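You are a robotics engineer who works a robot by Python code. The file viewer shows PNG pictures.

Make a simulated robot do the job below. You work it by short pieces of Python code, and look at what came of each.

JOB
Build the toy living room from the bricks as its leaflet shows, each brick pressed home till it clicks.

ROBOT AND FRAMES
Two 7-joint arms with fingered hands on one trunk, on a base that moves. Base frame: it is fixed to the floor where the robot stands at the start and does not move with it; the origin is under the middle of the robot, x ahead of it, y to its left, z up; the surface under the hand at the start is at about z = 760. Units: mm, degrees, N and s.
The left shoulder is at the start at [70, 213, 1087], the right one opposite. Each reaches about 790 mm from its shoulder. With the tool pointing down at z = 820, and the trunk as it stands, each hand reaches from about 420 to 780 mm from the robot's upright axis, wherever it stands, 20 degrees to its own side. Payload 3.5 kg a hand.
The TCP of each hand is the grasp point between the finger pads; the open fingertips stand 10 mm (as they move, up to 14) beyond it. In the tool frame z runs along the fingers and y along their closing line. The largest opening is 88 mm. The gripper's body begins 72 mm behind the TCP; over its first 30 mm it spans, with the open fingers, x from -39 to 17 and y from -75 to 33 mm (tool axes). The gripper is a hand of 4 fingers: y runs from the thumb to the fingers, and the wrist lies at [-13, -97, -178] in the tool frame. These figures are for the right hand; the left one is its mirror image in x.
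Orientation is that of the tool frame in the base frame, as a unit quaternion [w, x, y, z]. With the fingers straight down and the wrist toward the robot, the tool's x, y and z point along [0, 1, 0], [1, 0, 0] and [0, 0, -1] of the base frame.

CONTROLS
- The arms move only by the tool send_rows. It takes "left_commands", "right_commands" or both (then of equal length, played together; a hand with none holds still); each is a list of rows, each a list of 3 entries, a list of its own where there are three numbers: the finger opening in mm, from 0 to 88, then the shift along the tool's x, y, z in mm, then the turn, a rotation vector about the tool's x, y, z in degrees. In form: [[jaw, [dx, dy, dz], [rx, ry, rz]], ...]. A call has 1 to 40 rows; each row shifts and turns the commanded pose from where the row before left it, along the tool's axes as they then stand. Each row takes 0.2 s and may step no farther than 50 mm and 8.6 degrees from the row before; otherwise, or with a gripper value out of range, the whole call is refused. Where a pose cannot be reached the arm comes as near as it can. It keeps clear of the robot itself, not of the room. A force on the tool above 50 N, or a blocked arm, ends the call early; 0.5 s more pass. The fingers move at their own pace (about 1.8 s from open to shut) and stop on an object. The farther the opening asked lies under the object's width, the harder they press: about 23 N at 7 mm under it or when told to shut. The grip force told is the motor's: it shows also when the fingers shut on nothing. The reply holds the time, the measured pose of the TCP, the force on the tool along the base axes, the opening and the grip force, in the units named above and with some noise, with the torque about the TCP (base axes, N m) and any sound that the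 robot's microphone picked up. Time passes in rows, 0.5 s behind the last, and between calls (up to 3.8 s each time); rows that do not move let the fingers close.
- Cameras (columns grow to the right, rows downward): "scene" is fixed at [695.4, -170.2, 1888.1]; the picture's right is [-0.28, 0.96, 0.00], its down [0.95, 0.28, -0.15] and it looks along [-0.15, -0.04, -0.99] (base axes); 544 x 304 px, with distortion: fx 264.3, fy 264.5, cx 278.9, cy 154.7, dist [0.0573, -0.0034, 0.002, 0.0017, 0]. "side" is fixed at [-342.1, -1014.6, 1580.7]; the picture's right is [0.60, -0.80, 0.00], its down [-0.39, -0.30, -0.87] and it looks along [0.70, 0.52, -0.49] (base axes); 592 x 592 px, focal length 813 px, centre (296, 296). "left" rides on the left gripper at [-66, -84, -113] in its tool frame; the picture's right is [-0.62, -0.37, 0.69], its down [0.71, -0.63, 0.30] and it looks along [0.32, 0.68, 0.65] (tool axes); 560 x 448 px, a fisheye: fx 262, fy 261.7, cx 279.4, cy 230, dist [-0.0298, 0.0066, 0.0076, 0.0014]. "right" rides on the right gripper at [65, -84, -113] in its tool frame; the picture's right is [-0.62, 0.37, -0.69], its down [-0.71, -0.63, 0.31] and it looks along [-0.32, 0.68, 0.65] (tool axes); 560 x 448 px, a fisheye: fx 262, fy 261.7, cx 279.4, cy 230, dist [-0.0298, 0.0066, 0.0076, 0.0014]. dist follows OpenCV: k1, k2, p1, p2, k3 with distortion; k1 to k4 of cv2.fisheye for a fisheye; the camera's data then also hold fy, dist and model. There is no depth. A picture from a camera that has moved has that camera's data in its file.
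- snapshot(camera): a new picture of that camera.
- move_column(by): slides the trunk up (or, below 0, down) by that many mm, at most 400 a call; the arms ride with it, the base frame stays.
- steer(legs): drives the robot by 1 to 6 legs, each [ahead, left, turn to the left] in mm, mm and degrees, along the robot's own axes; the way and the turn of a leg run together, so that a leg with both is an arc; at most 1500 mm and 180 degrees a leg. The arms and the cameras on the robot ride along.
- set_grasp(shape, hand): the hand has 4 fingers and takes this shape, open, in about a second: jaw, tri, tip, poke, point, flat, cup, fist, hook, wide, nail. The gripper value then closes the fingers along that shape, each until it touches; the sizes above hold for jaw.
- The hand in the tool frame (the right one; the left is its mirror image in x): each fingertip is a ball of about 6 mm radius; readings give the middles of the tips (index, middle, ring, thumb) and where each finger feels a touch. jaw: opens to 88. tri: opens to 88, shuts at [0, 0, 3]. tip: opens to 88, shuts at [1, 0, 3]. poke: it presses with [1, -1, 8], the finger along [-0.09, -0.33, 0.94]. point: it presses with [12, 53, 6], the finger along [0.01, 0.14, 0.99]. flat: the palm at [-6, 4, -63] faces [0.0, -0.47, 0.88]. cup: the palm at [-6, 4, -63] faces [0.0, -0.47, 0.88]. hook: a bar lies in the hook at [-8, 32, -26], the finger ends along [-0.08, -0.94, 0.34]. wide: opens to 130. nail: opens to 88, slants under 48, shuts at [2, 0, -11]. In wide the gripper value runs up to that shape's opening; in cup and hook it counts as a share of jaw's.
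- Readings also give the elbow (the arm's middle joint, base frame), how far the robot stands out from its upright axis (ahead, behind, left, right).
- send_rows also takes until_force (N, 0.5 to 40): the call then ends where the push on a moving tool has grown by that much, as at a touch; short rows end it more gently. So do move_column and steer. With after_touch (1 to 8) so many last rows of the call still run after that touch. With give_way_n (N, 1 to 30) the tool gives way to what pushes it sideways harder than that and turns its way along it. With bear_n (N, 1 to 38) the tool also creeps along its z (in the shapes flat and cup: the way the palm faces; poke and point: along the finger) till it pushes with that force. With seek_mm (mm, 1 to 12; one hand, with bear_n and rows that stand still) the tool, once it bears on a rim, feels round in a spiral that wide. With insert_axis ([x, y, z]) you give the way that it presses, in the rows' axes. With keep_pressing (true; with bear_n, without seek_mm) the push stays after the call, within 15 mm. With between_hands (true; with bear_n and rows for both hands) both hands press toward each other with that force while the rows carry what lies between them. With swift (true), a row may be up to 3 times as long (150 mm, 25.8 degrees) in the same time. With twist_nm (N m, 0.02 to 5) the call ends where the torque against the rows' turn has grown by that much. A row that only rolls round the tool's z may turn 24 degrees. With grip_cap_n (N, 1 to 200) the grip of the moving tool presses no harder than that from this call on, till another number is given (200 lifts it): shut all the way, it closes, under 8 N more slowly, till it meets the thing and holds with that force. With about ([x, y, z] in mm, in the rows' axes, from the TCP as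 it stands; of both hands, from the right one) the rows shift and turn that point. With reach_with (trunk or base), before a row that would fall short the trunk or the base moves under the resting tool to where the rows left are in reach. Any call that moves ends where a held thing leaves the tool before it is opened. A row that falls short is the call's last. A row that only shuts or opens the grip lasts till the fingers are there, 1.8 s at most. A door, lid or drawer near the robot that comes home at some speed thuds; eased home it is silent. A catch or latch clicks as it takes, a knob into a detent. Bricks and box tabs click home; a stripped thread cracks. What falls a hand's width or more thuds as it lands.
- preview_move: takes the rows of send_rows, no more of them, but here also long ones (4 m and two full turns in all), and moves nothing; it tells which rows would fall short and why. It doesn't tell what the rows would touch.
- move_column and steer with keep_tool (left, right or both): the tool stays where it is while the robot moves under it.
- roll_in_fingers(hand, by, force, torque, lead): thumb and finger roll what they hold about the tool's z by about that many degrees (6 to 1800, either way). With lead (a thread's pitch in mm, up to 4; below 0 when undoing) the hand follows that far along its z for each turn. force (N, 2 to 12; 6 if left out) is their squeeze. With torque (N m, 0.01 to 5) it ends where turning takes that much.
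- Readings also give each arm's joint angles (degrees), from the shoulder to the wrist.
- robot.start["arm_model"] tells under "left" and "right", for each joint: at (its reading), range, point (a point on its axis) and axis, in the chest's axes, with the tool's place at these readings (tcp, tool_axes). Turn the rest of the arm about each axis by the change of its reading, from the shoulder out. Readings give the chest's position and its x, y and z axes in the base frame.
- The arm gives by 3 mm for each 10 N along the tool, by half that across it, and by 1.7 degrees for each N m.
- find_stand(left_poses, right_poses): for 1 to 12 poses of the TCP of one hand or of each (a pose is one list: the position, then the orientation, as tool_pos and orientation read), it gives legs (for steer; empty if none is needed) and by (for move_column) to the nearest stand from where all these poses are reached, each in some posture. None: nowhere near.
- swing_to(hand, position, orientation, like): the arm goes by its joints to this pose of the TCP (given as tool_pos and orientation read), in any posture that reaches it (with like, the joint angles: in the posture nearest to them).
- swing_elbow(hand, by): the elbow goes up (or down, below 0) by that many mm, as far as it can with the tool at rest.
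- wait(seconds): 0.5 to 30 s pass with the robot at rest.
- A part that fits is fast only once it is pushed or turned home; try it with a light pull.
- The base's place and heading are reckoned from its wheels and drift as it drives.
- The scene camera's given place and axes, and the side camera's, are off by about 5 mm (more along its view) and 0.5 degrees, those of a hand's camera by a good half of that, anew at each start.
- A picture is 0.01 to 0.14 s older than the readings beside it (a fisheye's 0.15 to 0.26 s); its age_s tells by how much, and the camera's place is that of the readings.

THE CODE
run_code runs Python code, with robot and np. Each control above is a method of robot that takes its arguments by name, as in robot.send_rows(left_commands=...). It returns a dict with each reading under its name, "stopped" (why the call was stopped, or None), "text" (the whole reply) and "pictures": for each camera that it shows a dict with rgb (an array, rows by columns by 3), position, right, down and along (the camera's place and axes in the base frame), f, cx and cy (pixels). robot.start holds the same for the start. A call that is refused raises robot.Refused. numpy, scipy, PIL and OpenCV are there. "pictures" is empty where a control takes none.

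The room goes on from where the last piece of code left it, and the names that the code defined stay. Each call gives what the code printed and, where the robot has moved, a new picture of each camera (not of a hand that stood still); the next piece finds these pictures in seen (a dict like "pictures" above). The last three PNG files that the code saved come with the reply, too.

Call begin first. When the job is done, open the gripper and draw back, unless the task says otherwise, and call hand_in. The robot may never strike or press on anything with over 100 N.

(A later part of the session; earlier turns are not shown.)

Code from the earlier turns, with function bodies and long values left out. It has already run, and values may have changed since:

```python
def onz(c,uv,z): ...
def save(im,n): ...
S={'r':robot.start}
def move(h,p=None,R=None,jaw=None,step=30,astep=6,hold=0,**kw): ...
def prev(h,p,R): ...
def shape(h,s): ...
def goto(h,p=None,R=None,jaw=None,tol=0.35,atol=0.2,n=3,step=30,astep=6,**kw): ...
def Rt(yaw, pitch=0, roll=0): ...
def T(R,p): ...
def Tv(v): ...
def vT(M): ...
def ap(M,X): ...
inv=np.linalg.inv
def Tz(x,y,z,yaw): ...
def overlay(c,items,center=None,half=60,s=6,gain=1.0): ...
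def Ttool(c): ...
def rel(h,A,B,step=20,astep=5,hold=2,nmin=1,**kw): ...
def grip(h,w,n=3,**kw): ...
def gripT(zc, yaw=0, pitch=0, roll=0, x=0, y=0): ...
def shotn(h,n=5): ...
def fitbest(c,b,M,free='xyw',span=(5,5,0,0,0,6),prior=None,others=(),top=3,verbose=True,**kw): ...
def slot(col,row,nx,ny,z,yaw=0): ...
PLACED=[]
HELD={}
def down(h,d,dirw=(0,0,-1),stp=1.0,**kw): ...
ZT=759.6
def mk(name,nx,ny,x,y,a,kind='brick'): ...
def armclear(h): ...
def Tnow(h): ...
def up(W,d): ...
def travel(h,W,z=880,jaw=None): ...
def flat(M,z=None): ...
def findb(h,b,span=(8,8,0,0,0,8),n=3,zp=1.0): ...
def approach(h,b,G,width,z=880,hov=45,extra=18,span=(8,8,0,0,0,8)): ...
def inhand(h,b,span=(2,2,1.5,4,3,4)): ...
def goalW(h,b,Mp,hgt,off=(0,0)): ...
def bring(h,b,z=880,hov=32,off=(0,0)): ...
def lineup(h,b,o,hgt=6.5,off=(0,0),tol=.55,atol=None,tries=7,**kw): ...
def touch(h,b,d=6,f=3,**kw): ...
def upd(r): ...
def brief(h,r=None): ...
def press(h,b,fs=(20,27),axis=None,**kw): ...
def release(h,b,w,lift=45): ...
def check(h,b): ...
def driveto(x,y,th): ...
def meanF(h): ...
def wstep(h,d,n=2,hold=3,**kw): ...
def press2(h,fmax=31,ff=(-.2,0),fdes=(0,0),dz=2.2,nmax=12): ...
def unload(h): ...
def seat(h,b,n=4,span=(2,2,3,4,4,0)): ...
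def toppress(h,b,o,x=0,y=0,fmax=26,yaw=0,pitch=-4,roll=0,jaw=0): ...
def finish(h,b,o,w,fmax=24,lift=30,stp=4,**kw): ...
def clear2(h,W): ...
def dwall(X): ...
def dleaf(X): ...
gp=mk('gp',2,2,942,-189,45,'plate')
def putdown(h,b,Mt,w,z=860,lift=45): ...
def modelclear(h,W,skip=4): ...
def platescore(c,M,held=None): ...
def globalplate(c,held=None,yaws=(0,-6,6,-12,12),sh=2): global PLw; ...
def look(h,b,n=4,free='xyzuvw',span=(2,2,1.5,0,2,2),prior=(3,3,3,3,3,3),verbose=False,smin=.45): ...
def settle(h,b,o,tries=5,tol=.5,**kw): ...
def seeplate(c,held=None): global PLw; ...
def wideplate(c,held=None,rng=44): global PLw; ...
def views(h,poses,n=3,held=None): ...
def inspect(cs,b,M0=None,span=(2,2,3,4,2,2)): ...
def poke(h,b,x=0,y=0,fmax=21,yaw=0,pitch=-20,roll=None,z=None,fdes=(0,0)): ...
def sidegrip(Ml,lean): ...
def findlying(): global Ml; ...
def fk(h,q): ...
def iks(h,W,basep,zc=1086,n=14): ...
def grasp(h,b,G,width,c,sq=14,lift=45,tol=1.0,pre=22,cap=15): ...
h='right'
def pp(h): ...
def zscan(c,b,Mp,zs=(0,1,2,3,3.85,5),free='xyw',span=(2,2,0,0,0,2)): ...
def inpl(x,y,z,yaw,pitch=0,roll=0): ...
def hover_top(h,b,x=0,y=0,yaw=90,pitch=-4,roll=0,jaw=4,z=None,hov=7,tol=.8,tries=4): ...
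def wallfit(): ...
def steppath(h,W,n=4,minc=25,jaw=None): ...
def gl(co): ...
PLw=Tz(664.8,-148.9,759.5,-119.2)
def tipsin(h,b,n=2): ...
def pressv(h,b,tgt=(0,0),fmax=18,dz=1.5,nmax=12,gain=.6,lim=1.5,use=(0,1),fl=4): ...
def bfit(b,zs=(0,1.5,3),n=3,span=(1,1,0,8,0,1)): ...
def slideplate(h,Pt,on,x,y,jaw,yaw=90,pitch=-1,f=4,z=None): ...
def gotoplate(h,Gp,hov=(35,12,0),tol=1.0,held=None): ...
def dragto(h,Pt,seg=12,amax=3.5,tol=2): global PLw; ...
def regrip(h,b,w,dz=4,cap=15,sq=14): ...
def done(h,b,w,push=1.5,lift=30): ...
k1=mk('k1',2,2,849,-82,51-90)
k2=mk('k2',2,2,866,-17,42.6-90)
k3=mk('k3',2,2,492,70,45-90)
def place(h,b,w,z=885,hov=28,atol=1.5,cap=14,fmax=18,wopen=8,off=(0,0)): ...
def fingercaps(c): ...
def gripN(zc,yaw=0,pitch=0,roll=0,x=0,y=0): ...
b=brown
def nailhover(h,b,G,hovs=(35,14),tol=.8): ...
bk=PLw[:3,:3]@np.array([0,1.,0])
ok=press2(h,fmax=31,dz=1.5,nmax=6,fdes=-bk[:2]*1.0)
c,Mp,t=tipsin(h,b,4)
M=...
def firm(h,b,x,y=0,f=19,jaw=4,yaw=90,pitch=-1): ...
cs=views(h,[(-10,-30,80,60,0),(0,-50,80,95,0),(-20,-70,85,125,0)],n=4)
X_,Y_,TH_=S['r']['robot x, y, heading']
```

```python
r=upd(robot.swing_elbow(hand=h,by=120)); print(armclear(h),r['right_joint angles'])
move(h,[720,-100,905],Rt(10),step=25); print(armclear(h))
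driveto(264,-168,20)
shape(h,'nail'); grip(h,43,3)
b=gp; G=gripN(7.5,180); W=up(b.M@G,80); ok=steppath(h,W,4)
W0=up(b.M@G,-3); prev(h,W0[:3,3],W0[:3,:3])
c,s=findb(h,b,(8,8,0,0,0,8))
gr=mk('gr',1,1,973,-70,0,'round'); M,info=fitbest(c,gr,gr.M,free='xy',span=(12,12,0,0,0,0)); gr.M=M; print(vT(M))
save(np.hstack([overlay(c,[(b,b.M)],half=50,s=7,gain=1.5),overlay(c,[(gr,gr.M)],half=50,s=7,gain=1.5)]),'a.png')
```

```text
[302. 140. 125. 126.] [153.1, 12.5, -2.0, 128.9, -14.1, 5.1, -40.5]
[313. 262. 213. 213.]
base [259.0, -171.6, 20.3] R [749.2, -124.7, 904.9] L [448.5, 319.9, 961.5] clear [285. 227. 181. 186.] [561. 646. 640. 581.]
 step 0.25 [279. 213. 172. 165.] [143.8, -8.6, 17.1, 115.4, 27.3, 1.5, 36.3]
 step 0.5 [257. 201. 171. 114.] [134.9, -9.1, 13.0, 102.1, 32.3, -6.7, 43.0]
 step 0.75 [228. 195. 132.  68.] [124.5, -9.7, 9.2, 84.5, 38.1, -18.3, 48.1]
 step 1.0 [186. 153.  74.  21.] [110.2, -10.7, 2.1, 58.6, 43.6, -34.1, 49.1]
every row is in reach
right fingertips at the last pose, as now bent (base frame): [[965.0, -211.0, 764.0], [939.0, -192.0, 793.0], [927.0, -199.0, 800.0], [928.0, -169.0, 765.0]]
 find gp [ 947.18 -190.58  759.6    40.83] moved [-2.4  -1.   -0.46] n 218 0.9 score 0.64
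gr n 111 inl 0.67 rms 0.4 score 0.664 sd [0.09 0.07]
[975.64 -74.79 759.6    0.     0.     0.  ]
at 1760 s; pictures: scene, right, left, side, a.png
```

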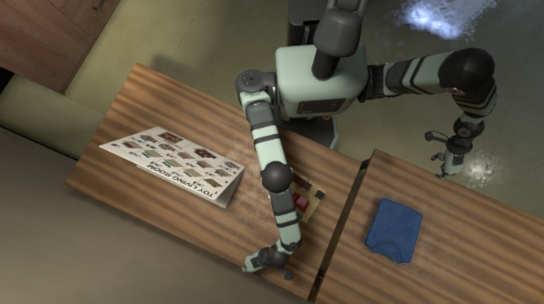

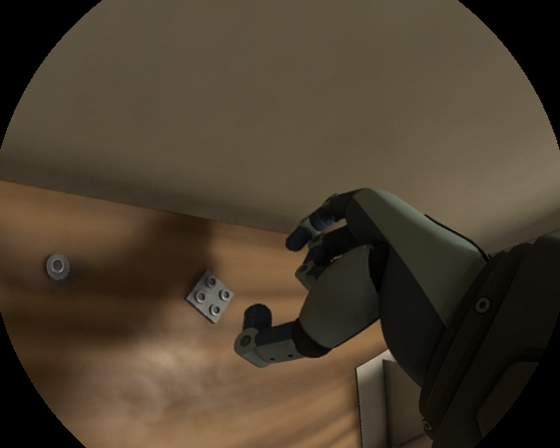

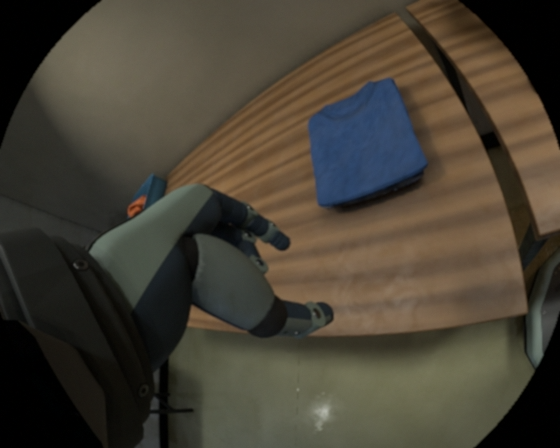

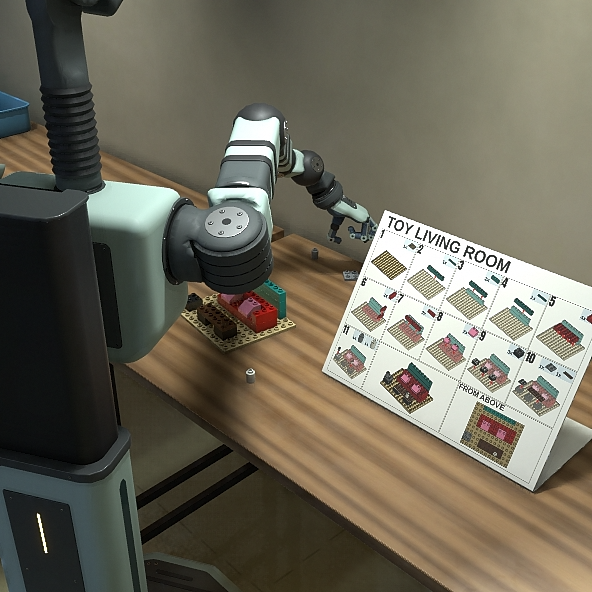

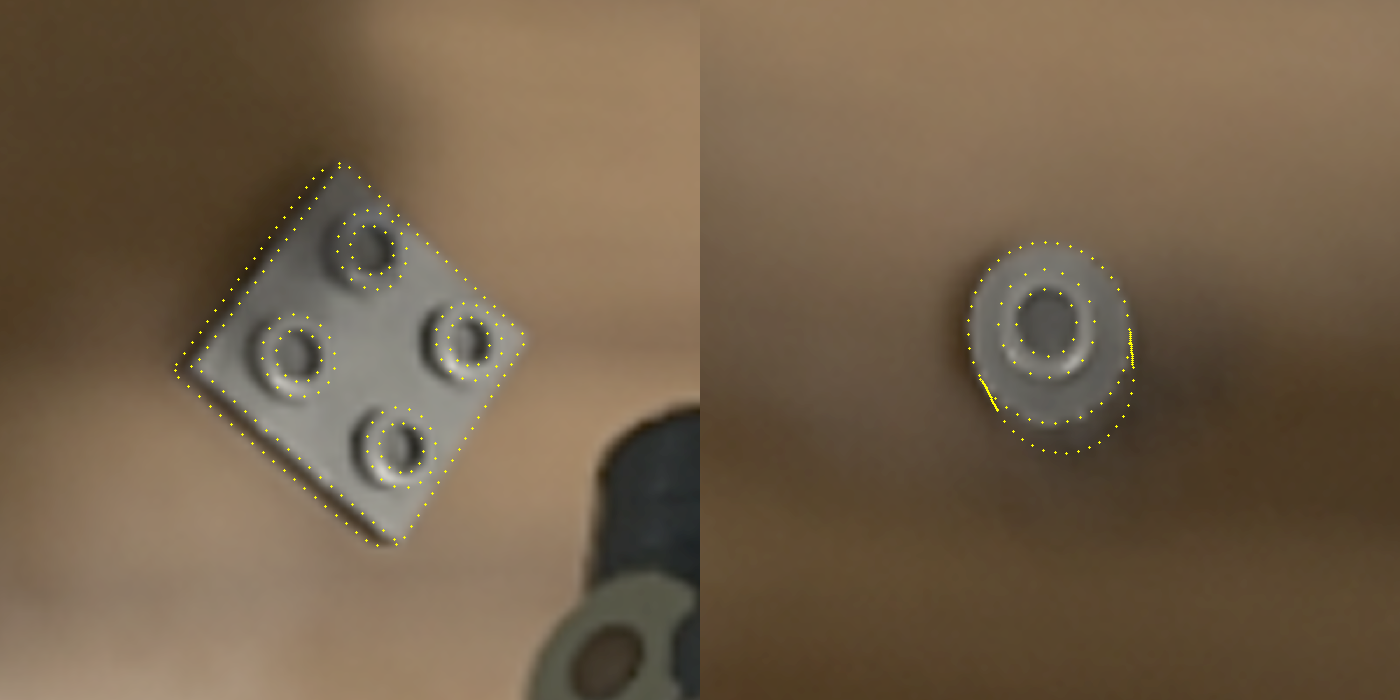

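```python
print([np.round(onz(c,np.array([uv],float),ZT)).tolist() for uv in ((10,183),(120,204),(200,217),(280,231))])
c=nailhover(h,b,G,hovs=(35,13)); print(armclear(h))
r=down(h,20,until_force=2.5); assert r['stopped']; r=grip(h,43,3,bear_n=3); brief(h)
c,s=findb(h,b,(2,2,0,0,0,2)); t=ap(inv(b.M)@Ttool(c),c['tips'][[0,3]]); print('tips in brick',t.ravel())
assert t[:,2].max()<10 and abs(t[:,0].mean())<2.5
r=grip(h,0,7,grip_cap_n=5,bear_n=3); brief(h)
c=shotn(h,3); M,info=fitbest(c,b,b.M,free='xyzuvw',span=(3,3,1.5,4,2,3),prior=(3,3,2,4,4,4)); print(vT(inv(b.M)@M)); HELD[h]=inv(Ttool(c))@M
r=down(h,-16,stp=8); grip(h,0,2); brief(h)
for i in range(2):
    o=inhand(h,b,span=(2,2,1.5,8,4,4)); Ri=inv(HELD[h]); print(' tips in brick',ap(Ri,o[0]['tips'][[0,3]]).ravel(),vT(o[1])); grip(h,0,18); brief(h)
o=inhand(h,b,span=(2,2,1.5,8,4,4)); Ri=inv(HELD[h]); print(' tips in brick',ap(Ri,o[0]['tips'][[0,3]]).ravel(),vT(o[1]))
save(overlay(o[0],[(b,o[1])],half=60,s=7,gain=1.6),'a.png')
```

```text
[[[1039.0, -33.0, 760.0]], [[1025.0, -125.0, 760.0]], [[1016.0, -197.0, 760.0]], [[1003.0, -295.0, 760.0]]]
 find gp [ 947.2  -190.57  759.6    40.85] moved [ 0.01 -0.    0.02] n 218 0.91 score 0.65
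 find gp [ 947.42 -189.19  759.13   40.97] moved [1.07 0.9  0.12] n 193 0.85 score 0.59
 find gp [ 948.17 -190.85  760.26   40.52] moved [-0.51 -1.74 -0.44] n 184 0.77 score 0.55
 tool off [ 0.42 -0.7  -0.04  0.14  0.29  0.03]
[159. 151.  74.  21.]
  [stopped: stopped in row 17 (right hand): the force on the tool changed by as much as was asked; the comm ]
 t 1766.8 p [948.7, -190.5, 755.7] F [-0.39, 0.03, 2.43] w 43.2 g 0.0 tips [-0.5, 27.1, -11.2] [0.5, -27.7, -12.9] touch [[2.3, 25.5, -3.3], None, None, None]
 find gp [ 948.19 -188.68  759.75   40.82] moved [1.43 1.64 0.3 ] n 136 0.74 score 0.45
tips in brick [ -1.52 -28.76   7.26  -0.21  26.04   8.75]
 t 1769.4 p [947.7, -190.5, 755.5] F [-0.89, 0.26, 2.95] w 27.7 g 5.2 tips [1.9, 18.9, -11.1] [1.0, -20.3, -12.5] touch [[2.0, 15.4, -9.7], None, None, [0.2, -16.5, -10.2]]
gp n 128 inl 0.79 rms 0.34 score 0.509 sd [0.37 0.57 0.65 0.59 0.73 0.45]
[-0.52  0.12  0.54  0.26  1.58 -0.29]
 t 1770.9 p [946.6, -190.7, 769.6] F [-0.1, 0.1, 0.36] w 27.1 g 5.0 tips [1.9, 18.9, -11.1] [0.5, -21.2, -11.5] touch [[-0.4, 15.0, -7.8], None, None, [-0.8, -16.6, -6.2]]
gp n 120 inl 0.72 rms 0.37 score 0.475 sd [0.27 0.42 0.62 0.71 0.83 0.45]
 slip [-0.26 -0.46 -2.16 -5.12  2.23  0.96] w 27.1
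 tips in brick [  0.27 -20.3    6.81  -0.52  19.64  10.57] [ 946.67 -189.68  772.23   -6.      1.94   41.53]
 t 1774.6 p [946.6, -190.7, 769.6] F [-0.02, -0.02, 0.0] w 26.9 g 4.8 tips [1.9, 18.9, -11.1] [1.5, -21.2, -11.0] touch [[1.2, 14.9, -8.7], None, None, [0.5, -16.9, -6.9]]
gp n 130 inl 0.82 rms 0.32 score 0.506 sd [0.26 0.39 0.59 0.7  0.8  0.41]
 slip [ 0.6  -0.16 -0.35 -1.28 -1.3  -1.68] w 26.9
 tips in brick [  0.42 -20.3    6.7   -0.42  19.57  10.94] [ 947.22 -189.44  771.86   -6.77    0.14   39.94]
 t 1778.3 p [946.6, -190.7, 769.6] F [0.05, 0.06, -0.02] w 26.4 g 5.1 tips [1.9, 18.9, -11.1] [1.5, -21.2, -11.0] touch [[0.8, 14.8, -7.5], None, None, [-1.0, -16.5, -6.7]]
gp n 125 inl 0.76 rms 0.34 score 0.491 sd [0.29 0.47 0.7  0.76 0.89 0.49]
 slip [-0.35  0.29  0.2   0.14  1.83  1.04] w 26.4
 tips in brick [  0.19 -20.58   6.57  -0.06  19.31  10.69] [ 946.76 -189.42  772.04   -7.28    2.01   40.87]
at 1778 s; pictures: scene, right, side, a.png
```

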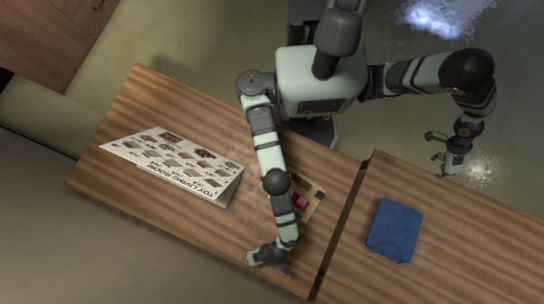

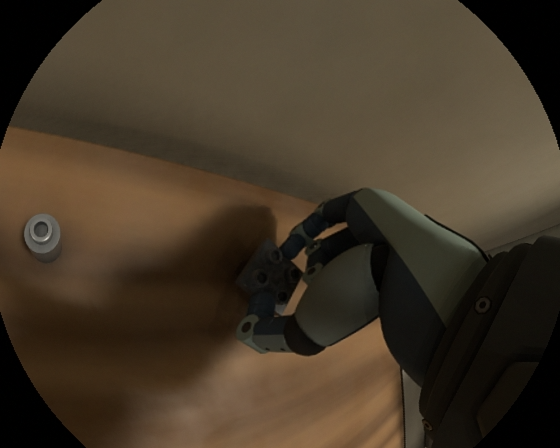

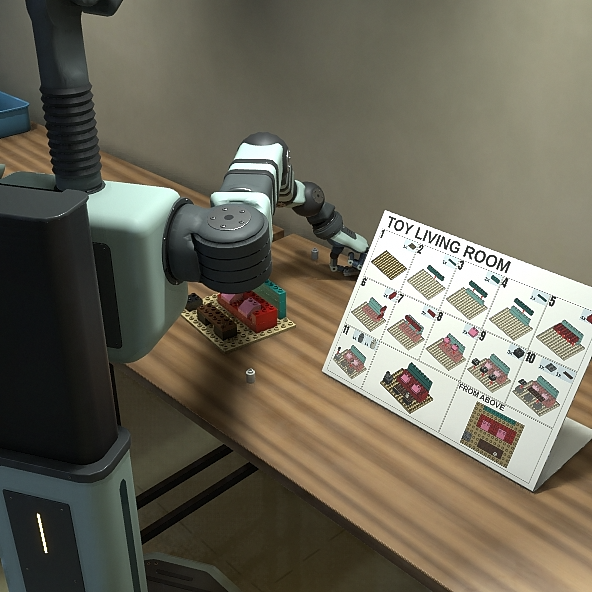

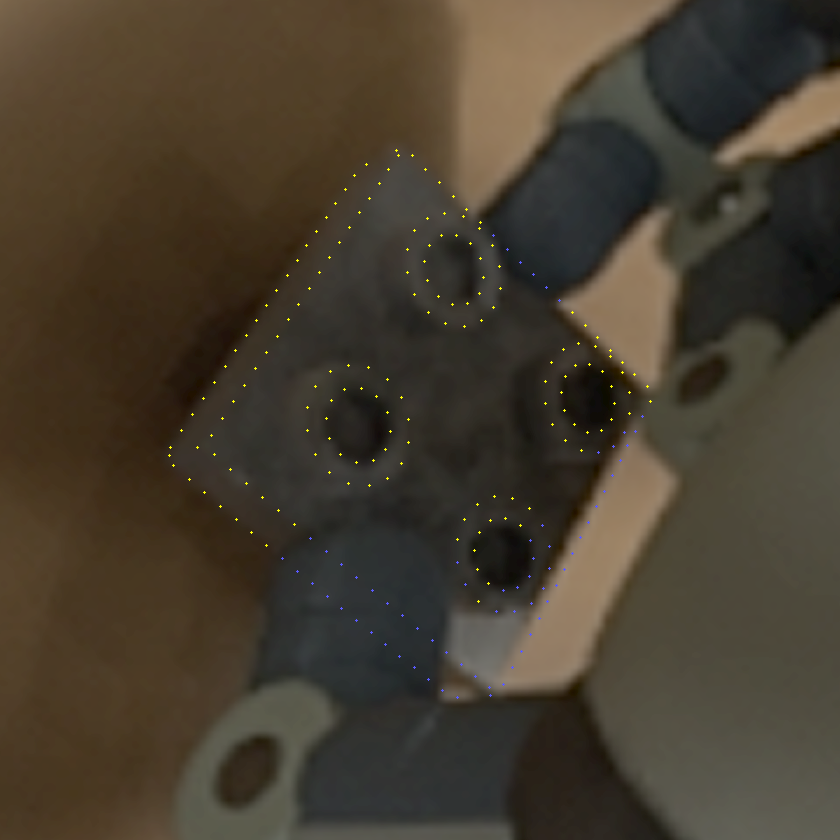

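```python
b.goal=slot(0,7,2,2,19.2,-90)
down(h,-48,stp=8)
Wg=goalW(h,b,PLw,28); print(vT(Wg)[:3],np.degrees(np.arctan2(Wg[1,1],Wg[0,1])))
r=move(h,[860,-30,822],Rt(15,3),step=14,astep=3); print(armclear(h),r['right_joint angles'])
r=move(h,[730,25,822],Wg[:3,:3],step=14,astep=3); print(armclear(h),r['right_joint angles']); brief(h)
o=inhand(h,b,span=(2,2,1.5,4,6,4))
Wg=goalW(h,b,PLw,28); r=goto(h,Wg[:3,3],Wg[:3,:3],n=1,tol=3,atol=1,step=14,astep=2); print(r['right_joint angles'])
o=look(h,b,span=(2,2,1.5,2,4,2)); print(vT(PLw))
o,ok=lineup(h,b,o,hgt=7,tol=.5,atol=1.2,tries=6); print('==',ok,vT(PLw)[[0,1,5]],meanF(h))
save(overlay(o[0],[(b,o[1]),(k1,o[2]@k1.goal,(0,255,0))],half=60,s=7,gain=1.6),'a.png')
```

```text
[646.67  -9.96 810.08] 72.17660584367735
[235. 221. 176. 115.] [122.5, -13.8, 12.8, 83.4, 15.7, -5.5, 16.4]
[242. 212. 227. 248.] [126.4, -12.4, 12.9, 93.5, -17.2, -7.0, -27.7]
 t 1789.1 p [730.6, 23.1, 821.0] F [0.4, -0.8, 0.3] w 26.4 g 4.8 tips [1.9, 18.9, -11.1] [1.5, -21.2, -11.0] touch [[0.1, 15.5, -7.7], None, None, [-0.8, -17.0, -4.2]]
gp n 137 inl 0.79 rms 0.35 score 0.591 sd [0.25 0.49 0.75 0.65 0.83 0.4 ]
 slip [ 0.38  0.94  1.13  0.48  2.58 -0.28] w 26.4
[131.0, -9.1, 18.6, 113.6, -14.7, 5.5, -31.5]
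 err [ 0.05 -1.41 27.28 -0.53 -0.22  1.03] slip [-0.4 -0.7 -1.  -0.3  0.3  0.4] | n 159 0.78 0.64 | pl 20 0.94
[ 667.43 -103.51  760.04   -0.05   -0.37 -107.72]
 err [-0.04 -0.11  7.07 -0.07 -0.49 -0.22] slip [-0.1 -0.4 -0.7 -0.4 -0.4  0.2] | n 149 0.79 0.62 | pl 17 1.0
== True [ 667.06 -103.24 -107.58] [-0.12  0.23 -0.65]
at 1792 s; pictures: scene, right, side, a.png
```

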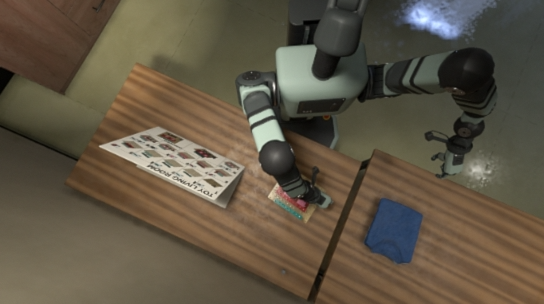

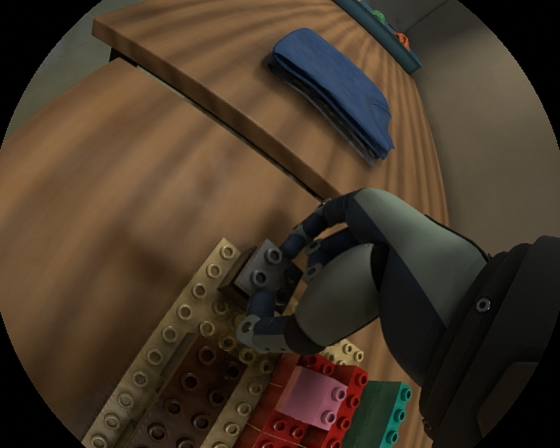

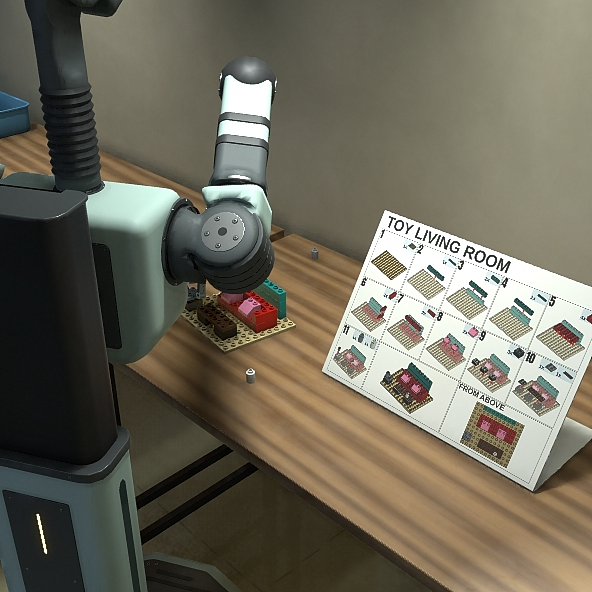

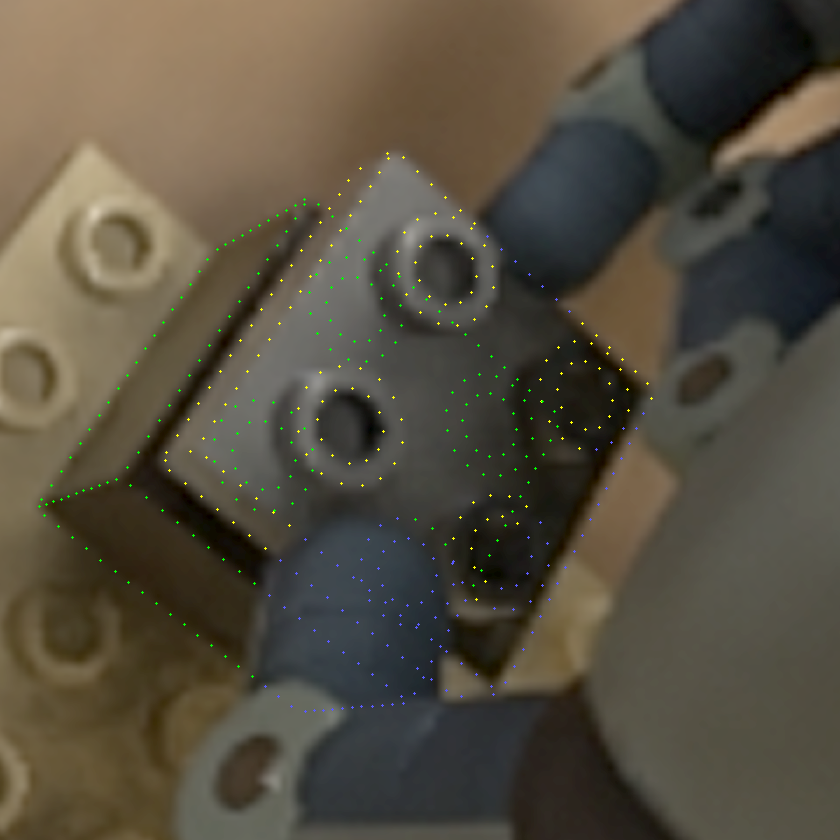

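```python
o=touch(h,b,d=7,f=2); o,ok=settle(h,b,o,tries=5,tol=.45); print(ok,vT(PLw)[[0,1,5]]); brief(h)
press2(h,fmax=2.5,dz=1.0,nmax=3); o=look(h,b,span=(1,1,1.5,0,1,1)); zscan(o[0],b,o[2],zs=(2,3,3.85),free='xyw')
save(overlay(o[0],[(b,o[1]),(k1,o[2]@k1.goal,(0,255,0))],half=60,s=7,gain=1.6),'a.png')
```

```text
[stopped: stopped in row 4 (right hand): the force on the tool changed by as much as was asked; the comma ]
 F [-0.5, -0.9, 0.3]
 err [-0.72 -0.52  3.82 -0.41 -0.05  0.32] slip [-0.2 -0.3 -0.5 -0.3  0.6  0.3] | n 143 0.81 0.63 | pl 18 1.0
  F [ 0.14 -0.74  0.31]
 err [-0.2  -0.2   3.5  -0.56  0.99  0.07] slip [-0.2  0.  -0.  -0.1  1.1 -0.4] | n 145 0.81 0.64 | pl 18 1.0
True [ 668.63 -102.33 -107.9 ]
 t 1794.6 p [647.7, -11.0, 786.7] F [0.14, -0.74, 0.31] w 26.3 g 5.0 tips [1.9, 18.9, -11.1] [1.5, -21.2, -11.0] touch [[0.6, 14.6, -8.1], None, None, [-0.2, -17.4, -5.0]]
 press [[0.2, -0.8, 2.6]] travel 1.0
 err [-0.3  -0.18  2.9  -0.31  0.35 -0.29] slip [-0.2 -0.3  0.5  0.2 -0.6 -0.4] | n 143 0.73 0.61 | pl 18 1.0
  z 2 [-0.52 -0.68  2.    0.   -0.   -0.13] n 148 0.73 0.33 0.6
  z 3 [-0.21 -0.09  3.    0.    0.   -0.19] n 142 0.75 0.33 0.614
  z 3.85 [ 0.05  0.41  3.85  0.    0.   -0.25] n 142 0.74 0.36 0.621
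at 1796 s; pictures: scene, right, side, a.png
```

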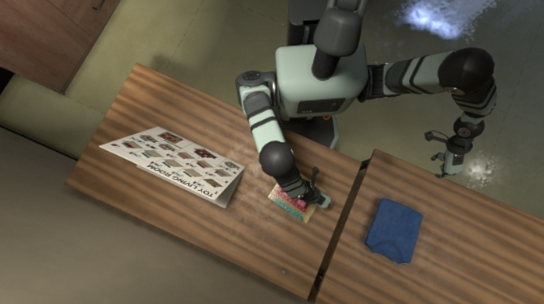

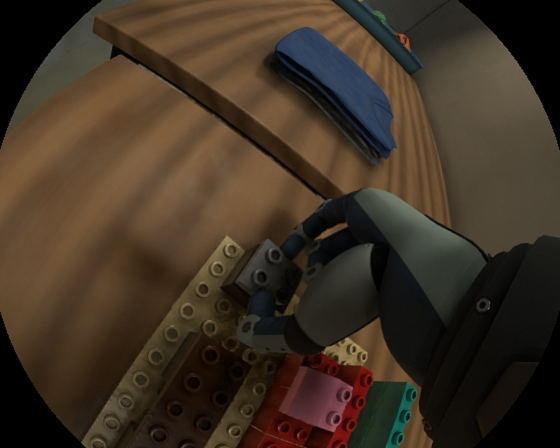

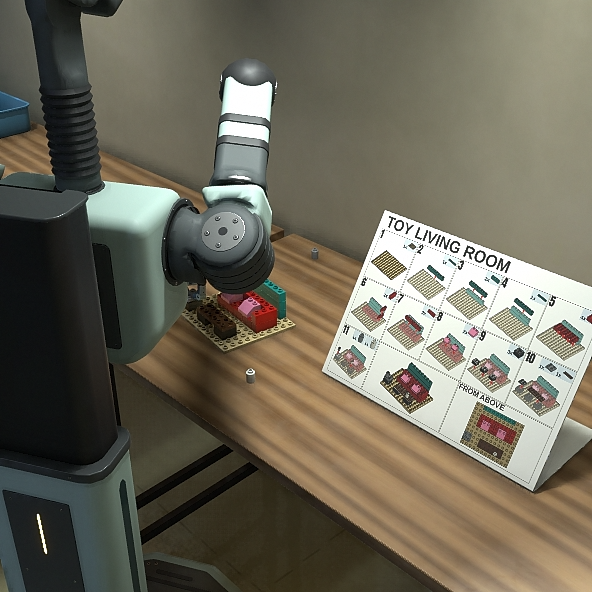

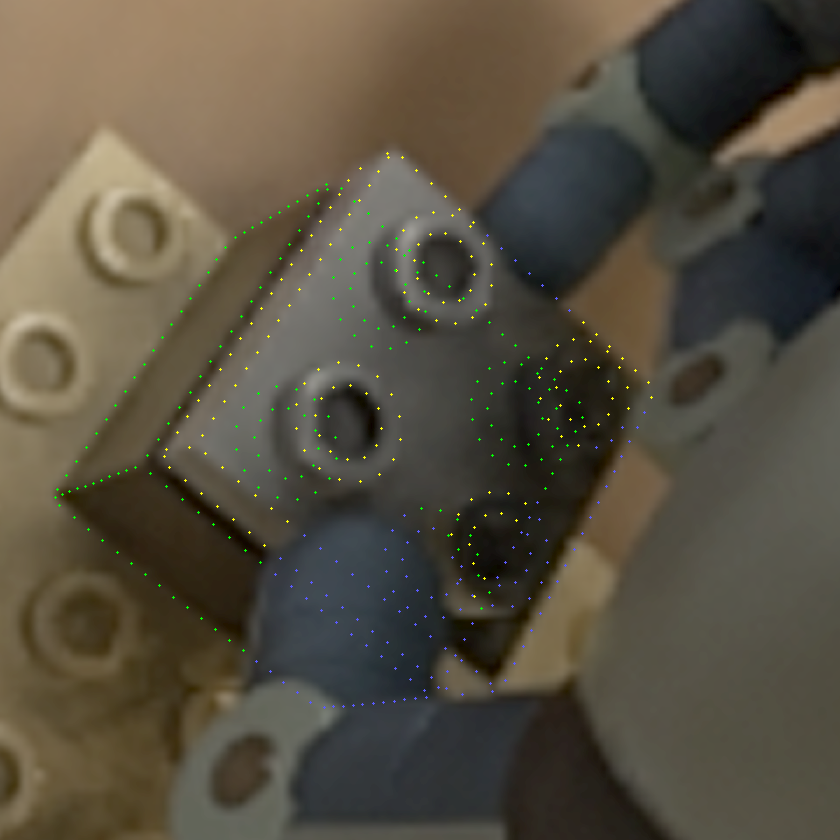

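```python
unload(h); grip(h,38,5); brief(h); down(h,-20,stp=4,until_force=3); HELD[h]=None; down(h,-60,stp=15)
b.goal=slot(0,7,2,2,19.2)
shape(h,'tip'); grip(h,4,4,grip_cap_n=200)
W=inpl(-80,-48,75,90,0); goto(h,W[:3,3],W[:3,:3],n=1,tol=3,atol=1)
c,Mp=bfit(b,zs=(2,3,3.85),span=(1,1,0,0,0,2))
c,Mp=hover_top(h,b,0,0,pitch=0,jaw=4,hov=9,tol=.8)
r=down(h,14,until_force=2.5); grip(h,4,3); brief(h)
ok=press2(h,fmax=19,dz=1.8,nmax=10); brief(h); print(ok)
c,Mp,t=tipsin(h,b,4); print(t)
M,info=fitbest(c,b,Mp@Tz(0,0,1,0)@b.goal,free='xyzuvw',span=(1,1,3,4,4,0),prior=(.5,.5,3,3,3,1),others=[(k,Mp@k.goal) for k in PLACED]); print(vT(inv(Mp@b.goal)@M))
save(overlay(c,[],center=ap(Mp@b.goal,[0,0,6]),half=60,s=7,gain=1.5),'a.png')
```

```text
unloaded 1 [ 0.23 -0.09 -0.04]
 t 1798.8 p [646.5, -10.2, 786.3] F [-0.14, 0.19, -0.16] w 38.9 g 0.0 tips [0.7, 24.8, -11.2] [0.2, -25.7, -10.7] touch None
  z 2 [-0.59  0.54  2.    0.02  0.   -0.21] n 188 0.8 0.33 0.575
  z 3 [-0.1   0.07  3.   -0.37  0.   -0.16] n 187 0.82 0.33 0.59
  z 3.85 [ 0.32 -0.39  3.85 -0.73  0.   -0.02] n 188 0.8 0.35 0.596
 tips [-10.41  -2.14  45.49   5.58  -1.11  47.84] None
 hover err [-0.25  0.09  0.32 -0.5  -0.15 -0.41] tips [-8.11 -0.4  23.9   7.9   0.91 25.96] clear [256. 206. 216. 222.]
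  [stopped: stopped in row 6 (right hand): the force on the tool changed by as much as was asked; the comma ]
 t 1812.7 p [645.8, -12.3, 808.7] F [0.42, -0.33, -0.27] w 6.5 g 0.2 tips [1.0, 9.2, 3.3] [0.1, -7.6, 1.4] touch None
  HEARD click 1822.3
 press [[-0.1, -0.2, 1.1], [0.3, 0.5, 5.1], [0.5, -1.0, 4.6], [-0.2, -1.5, 7.1], [-0.8, -1.9, 9.7], [0.3, -0.9, 10.9], [0.8, -0.8, 14.9]] travel 12.6
 t 1822.3 p [644.3, -12.4, 802.6] F [0.75, -0.84, 14.89] w 5.4 g 0.0 tips [0.6, 8.2, 2.7] [-0.5, -7.4, 2.0] touch [[1.5, 9.5, 8.8], None, None, [-1.0, -8.8, 7.8]]
True
[[-7.34 -0.88 14.53]
 [ 8.27  0.14 15.07]]
gp n 82 inl 0.74 rms 0.36 score 0.593 sd [0.33 0.26 0.46 0.79 0.67 0.53]
[ 0.07 -0.14 -0.25  0.13 -0.48  0.06]
at 1822 s; pictures: scene, right, side, a.png
```

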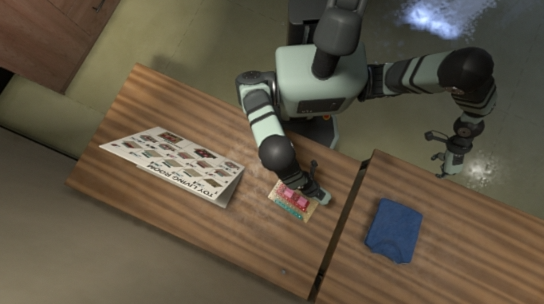

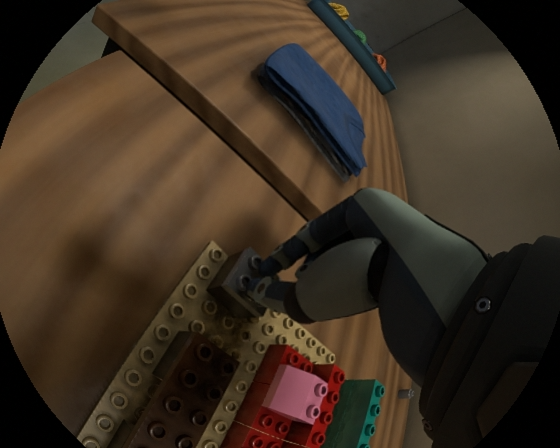

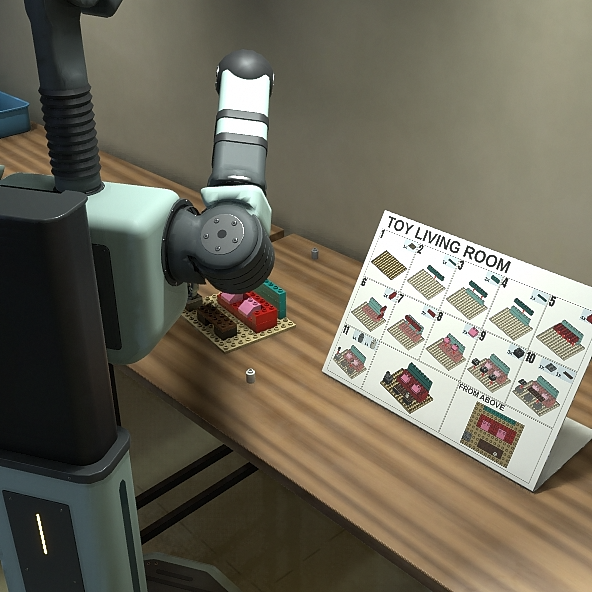

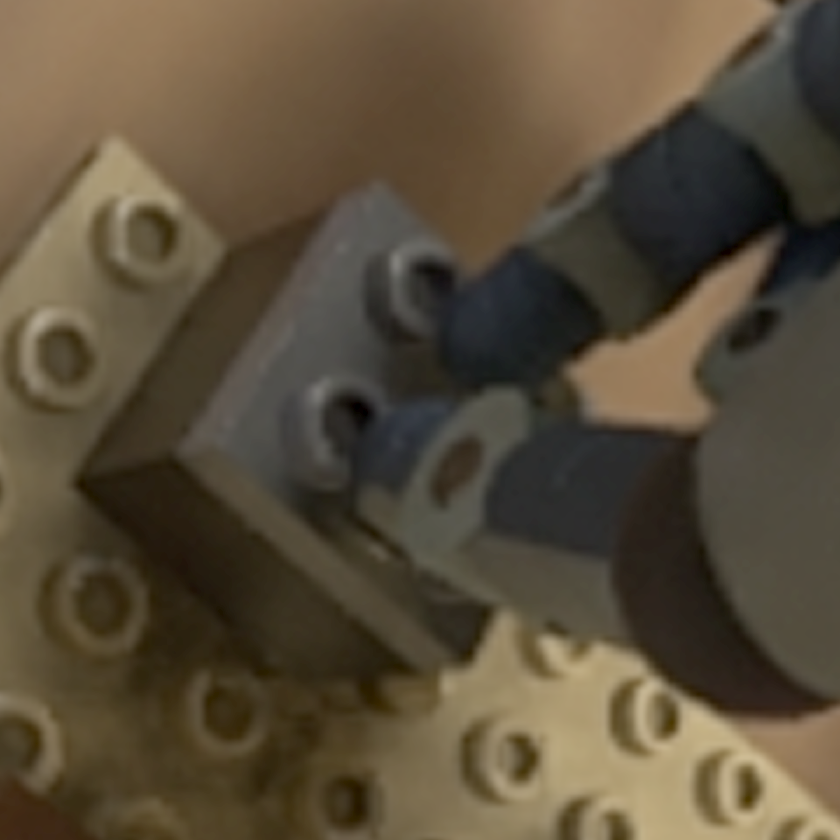

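```python
F=meanF(h); wstep(h,[F[0]*.3-.15,F[1]*.3,-1.6]); brief(h); unload(h); down(h,-14,stp=2.5); PLACED.append(b); down(h,-30,stp=10); grip(h,40,3)
o=seat(h,b)
steppath(h,T(Rt(45,-5),[790,-40,890]),2)
shape(h,'tri'); grip(h,26,4)
b=gr; b.M=Tz(b.M[0,3],b.M[1,3],ZT,20-90); G=gripT(13.8,0,-9,0,y=-1.3); W=b.M@G; print(clear2(h,W))
steppath(h,up(W,45),3); W0=up(W,-2); prev(h,W0[:3,3],W0[:3,:3])
c=shotn(h,4); M,info=fitbest(c,b,b.M,free='xy',span=(6,6,0,0,0,0)); print(vT(M)); b.M=M
save(overlay(c,[(b,b.M)],half=50,s=8,gain=1.5),'a.png')
```

```text
t 1823.3 p [644.1, -12.7, 802.6] F [1.85, -0.79, 18.22] w 4.5 g 0.0 tips [0.6, 8.2, 2.7] [-0.5, -7.4, 2.0] touch [[1.4, 9.0, 8.9], None, None, [-0.2, -8.7, 8.1]]
  unloaded 2 [-1.05  0.61  2.38]
  PLATE MOVED [-2.81  7.77  5.06]
 SEAT gp [-0.41  0.24 -0.79  0.47  0.39  0.28] 187 0.61 plate [ 675.   -102.11  759.41 -102.49] (23, 23) (127, 1.0)
 step 0.5 [265. 192. 202. 208.] [140.2, -4.3, 17.5, 117.8, -7.8, 14.0, -24.4]
 step 1.0 [260. 184. 193. 187.] [139.5, -2.8, 14.8, 109.1, -2.2, 10.1, -14.1]
(4, array([140., 160.]))
 step 0.33 [234. 168. 178. 127.] [131.5, -2.4, 11.9, 98.4, 0.9, 9.4, -10.3]
 step 0.67 [200. 151. 128.  64.] [122.7, -1.5, 9.9, 85.8, 4.3, 7.9, -5.9]
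Traceback (most recent call last):
  File "code200", line 6, in <module>
    steppath(h,up(W,45),3); W0=up(W,-2); prev(h,W0[:3,3],W0[:3,:3])
    ~~~~~~~~^^^^^^^^^^^^^^
  File "code135", line 5, in steppath
    X=T(A[:3,:3]@Rot.from_rotvec(rv*u).as_matrix(),A[:3,3]*(1-u)+W[:3,3]*u); assert handclear(h,X)>10
                                                                                    ^^^^^^^^^^^^^^^^^
AssertionError
at 1838 s; pictures: scene, right, side
```

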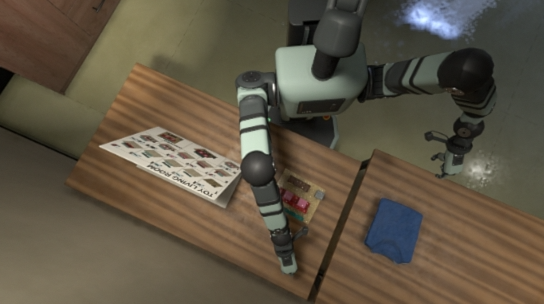

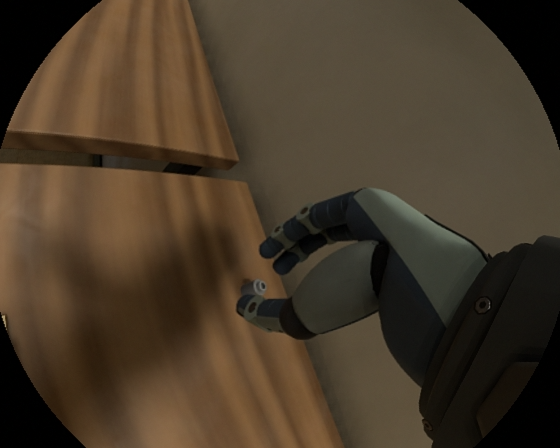

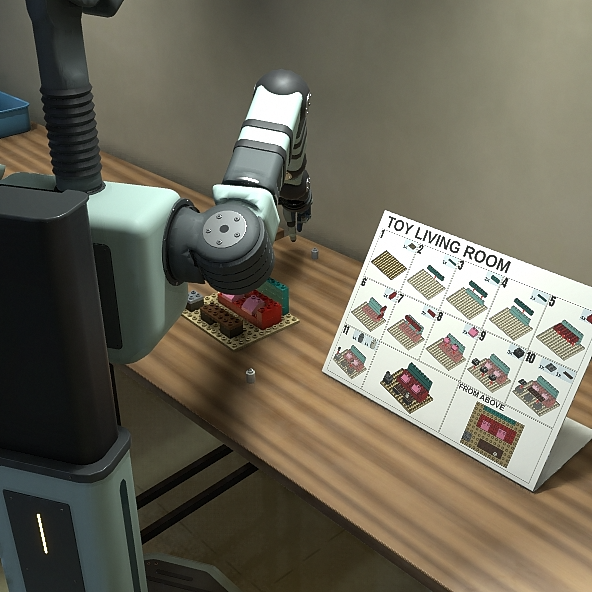

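```python
c=shotn(h,4); E_=np.array([onz(c,np.array([uv],float),ZT)[0] for uv in ((247,183),(265,232),(306,343),(341,447))]); print(E_.round(), (E_[:,0]-1035-.135*E_[:,1]).round())
M,info=fitbest(c,b,b.M,free='xy',span=(6,6,0,0,0,0)); print(vT(M)); b.M=M
def dwall(X): X=np.atleast_2d(X); return (1042+.135*X[:,1]-X[:,0])*.99
G=gripT(14,0,-11,0,y=-1.3); W=b.M@G; print(clear2(h,W))
grip(h,24,2)
Wh=up(W,40); A=Ttool(c); r=rel(h,A,Wh,step=10,until_force=3); brief(h); print(armclear(h))
c=shotn(h,4); M,info=fitbest(c,b,b.M,free='xy',span=(5,5,0,0,0,0)); print(vT(M)); b.M=M
save(overlay(c,[(b,b.M)],half=50,s=8,gain=1.5),'a.png')
```

```text
[[1051.   39.  760.]
 [1043.  -26.  760.]
 [1025. -164.  760.]
 [ 992. -321.  760.]] [11. 12. 12.  0.]
gr n 82 inl 0.8 rms 0.35 score 0.598 sd [0.13 0.18]
[975.19 -76.05 759.6    0.     0.   -70.  ]
(13, array([153., 155.]))
 t 1842.2 p [971.4, -74.0, 816.6] F [0.26, -0.17, -0.06] w 24.0 g 0.1 tips [7.1, 17.4, 3.1] [-0.1, -19.0, 3.1] touch None
[161. 138.  90.  16.]
gr n 98 inl 0.79 rms 0.35 score 0.541 sd [0.11 0.13]
[975.91 -74.34 759.6    0.     0.   -70.  ]
at 1842 s; pictures: scene, right, side, a.png
```

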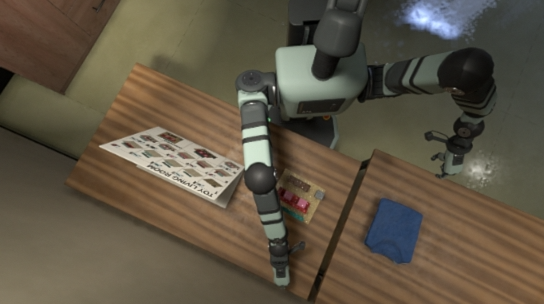

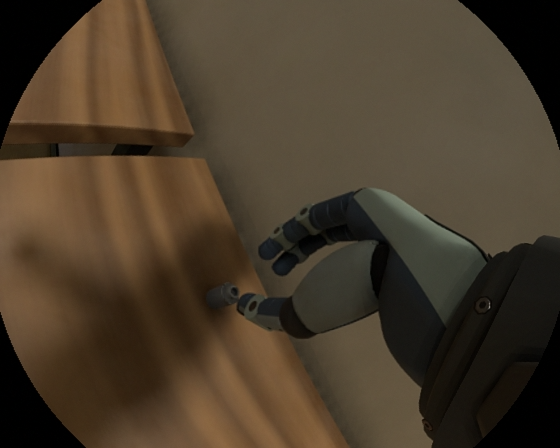

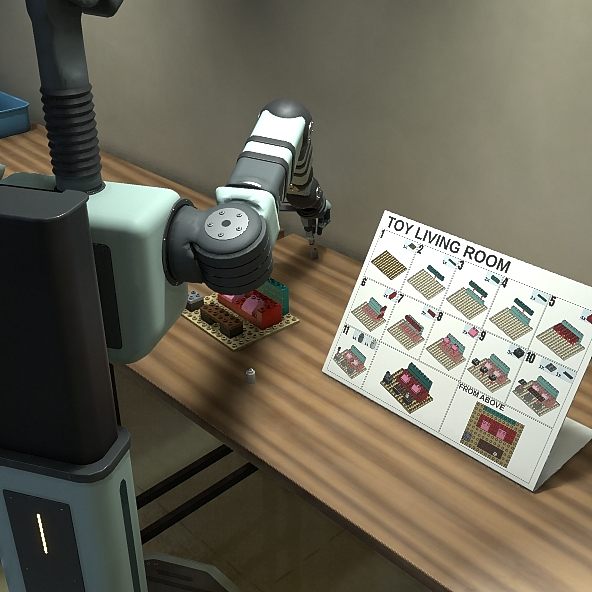

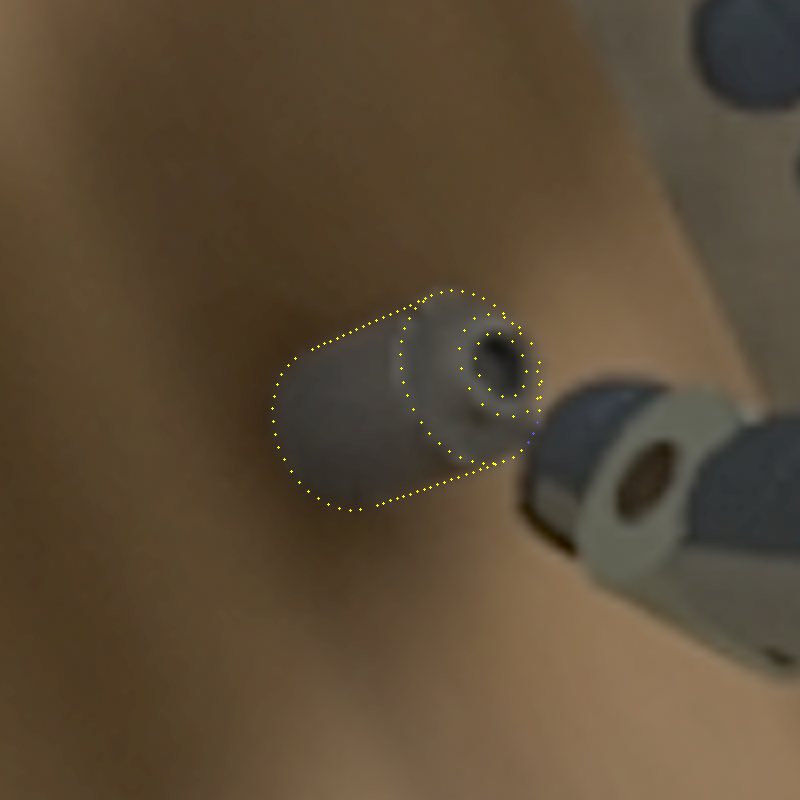

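```python
def findr(h,b,span=3):
    c=shotn(h,4); M,info=fitbest(c,b,flat(b.M,ZT),free='xy',span=(span,span,0,0,0,0),verbose=False,gmin=4)
    print(' find',vT(M)[:2],'n',info['n'],info['inl'],round(info['score'],2)); b.M=M; return c,info['score']
def graspr(h,b,G,c,cap=5):
    r=rel(h,Ttool(c),up(b.M@G,18),step=8); assert not r['stopped']
    for i in range(3):
        c,s=findr(h,b); E=vT(inv(up(b.M@G,18))@Ttool(c)); print(' tool off',E[:3])
        if abs(E[:2]).max()<1.1: break
        A=Ttool(c); rel(h,A,A@Tv(.8*vT(inv(A)@up(b.M@G,18))))
    r=rel(h,Ttool(c),up(b.M@G,.5),step=4); assert not r['stopped']
    for i in range(4):
        c,s=findr(h,b,2); E=vT(inv(b.M@G)@Ttool(c)); F=meanF(h); print(' tool off',E[:3],'F',F)
        if F[2]>1.5: wstep(h,[0,0,.5+F[2]*.4]); c,s=findr(h,b,2); break
        if max(abs(E[0]),abs(E[1]),abs(E[2])/1.2)<.9 or i==3: break
        A=Ttool(c); rel(h,A,A@Tv(.8*vT(inv(A)@b.M@G)))
    return c
c=graspr(h,b,G,c); print(ap(inv(b.M)@Ttool(c),c['tips'][[0,1,3]]))
save(overlay(c,[(b,b.M)],half=50,s=8,gain=1.6),'a.png')
```

```text
find [974.3  -74.74] n 87 0.67 0.53
 tool off [-0.88  1.55 -0.55]
 find [974.75 -74.58] n 84 0.77 0.51
 tool off [ 0.65 -0.63 -0.05]
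 find [973.93 -73.3 ] n 100 0.66 0.55
 tool off [-1.57  1.18 -0.11] F [-0.09  0.29  0.02]
 find [974.46 -73.74] n 97 0.72 0.55
 tool off [ 0.66 -0.88 -1.02] F [ 0.57 -0.06 -0.14]
[[ -7.72  15.42  17.7 ]
 [  6.88  16.38  18.34]
 [ -0.61 -20.37  10.94]]
at 1846 s; pictures: scene, right, side, a.png
```

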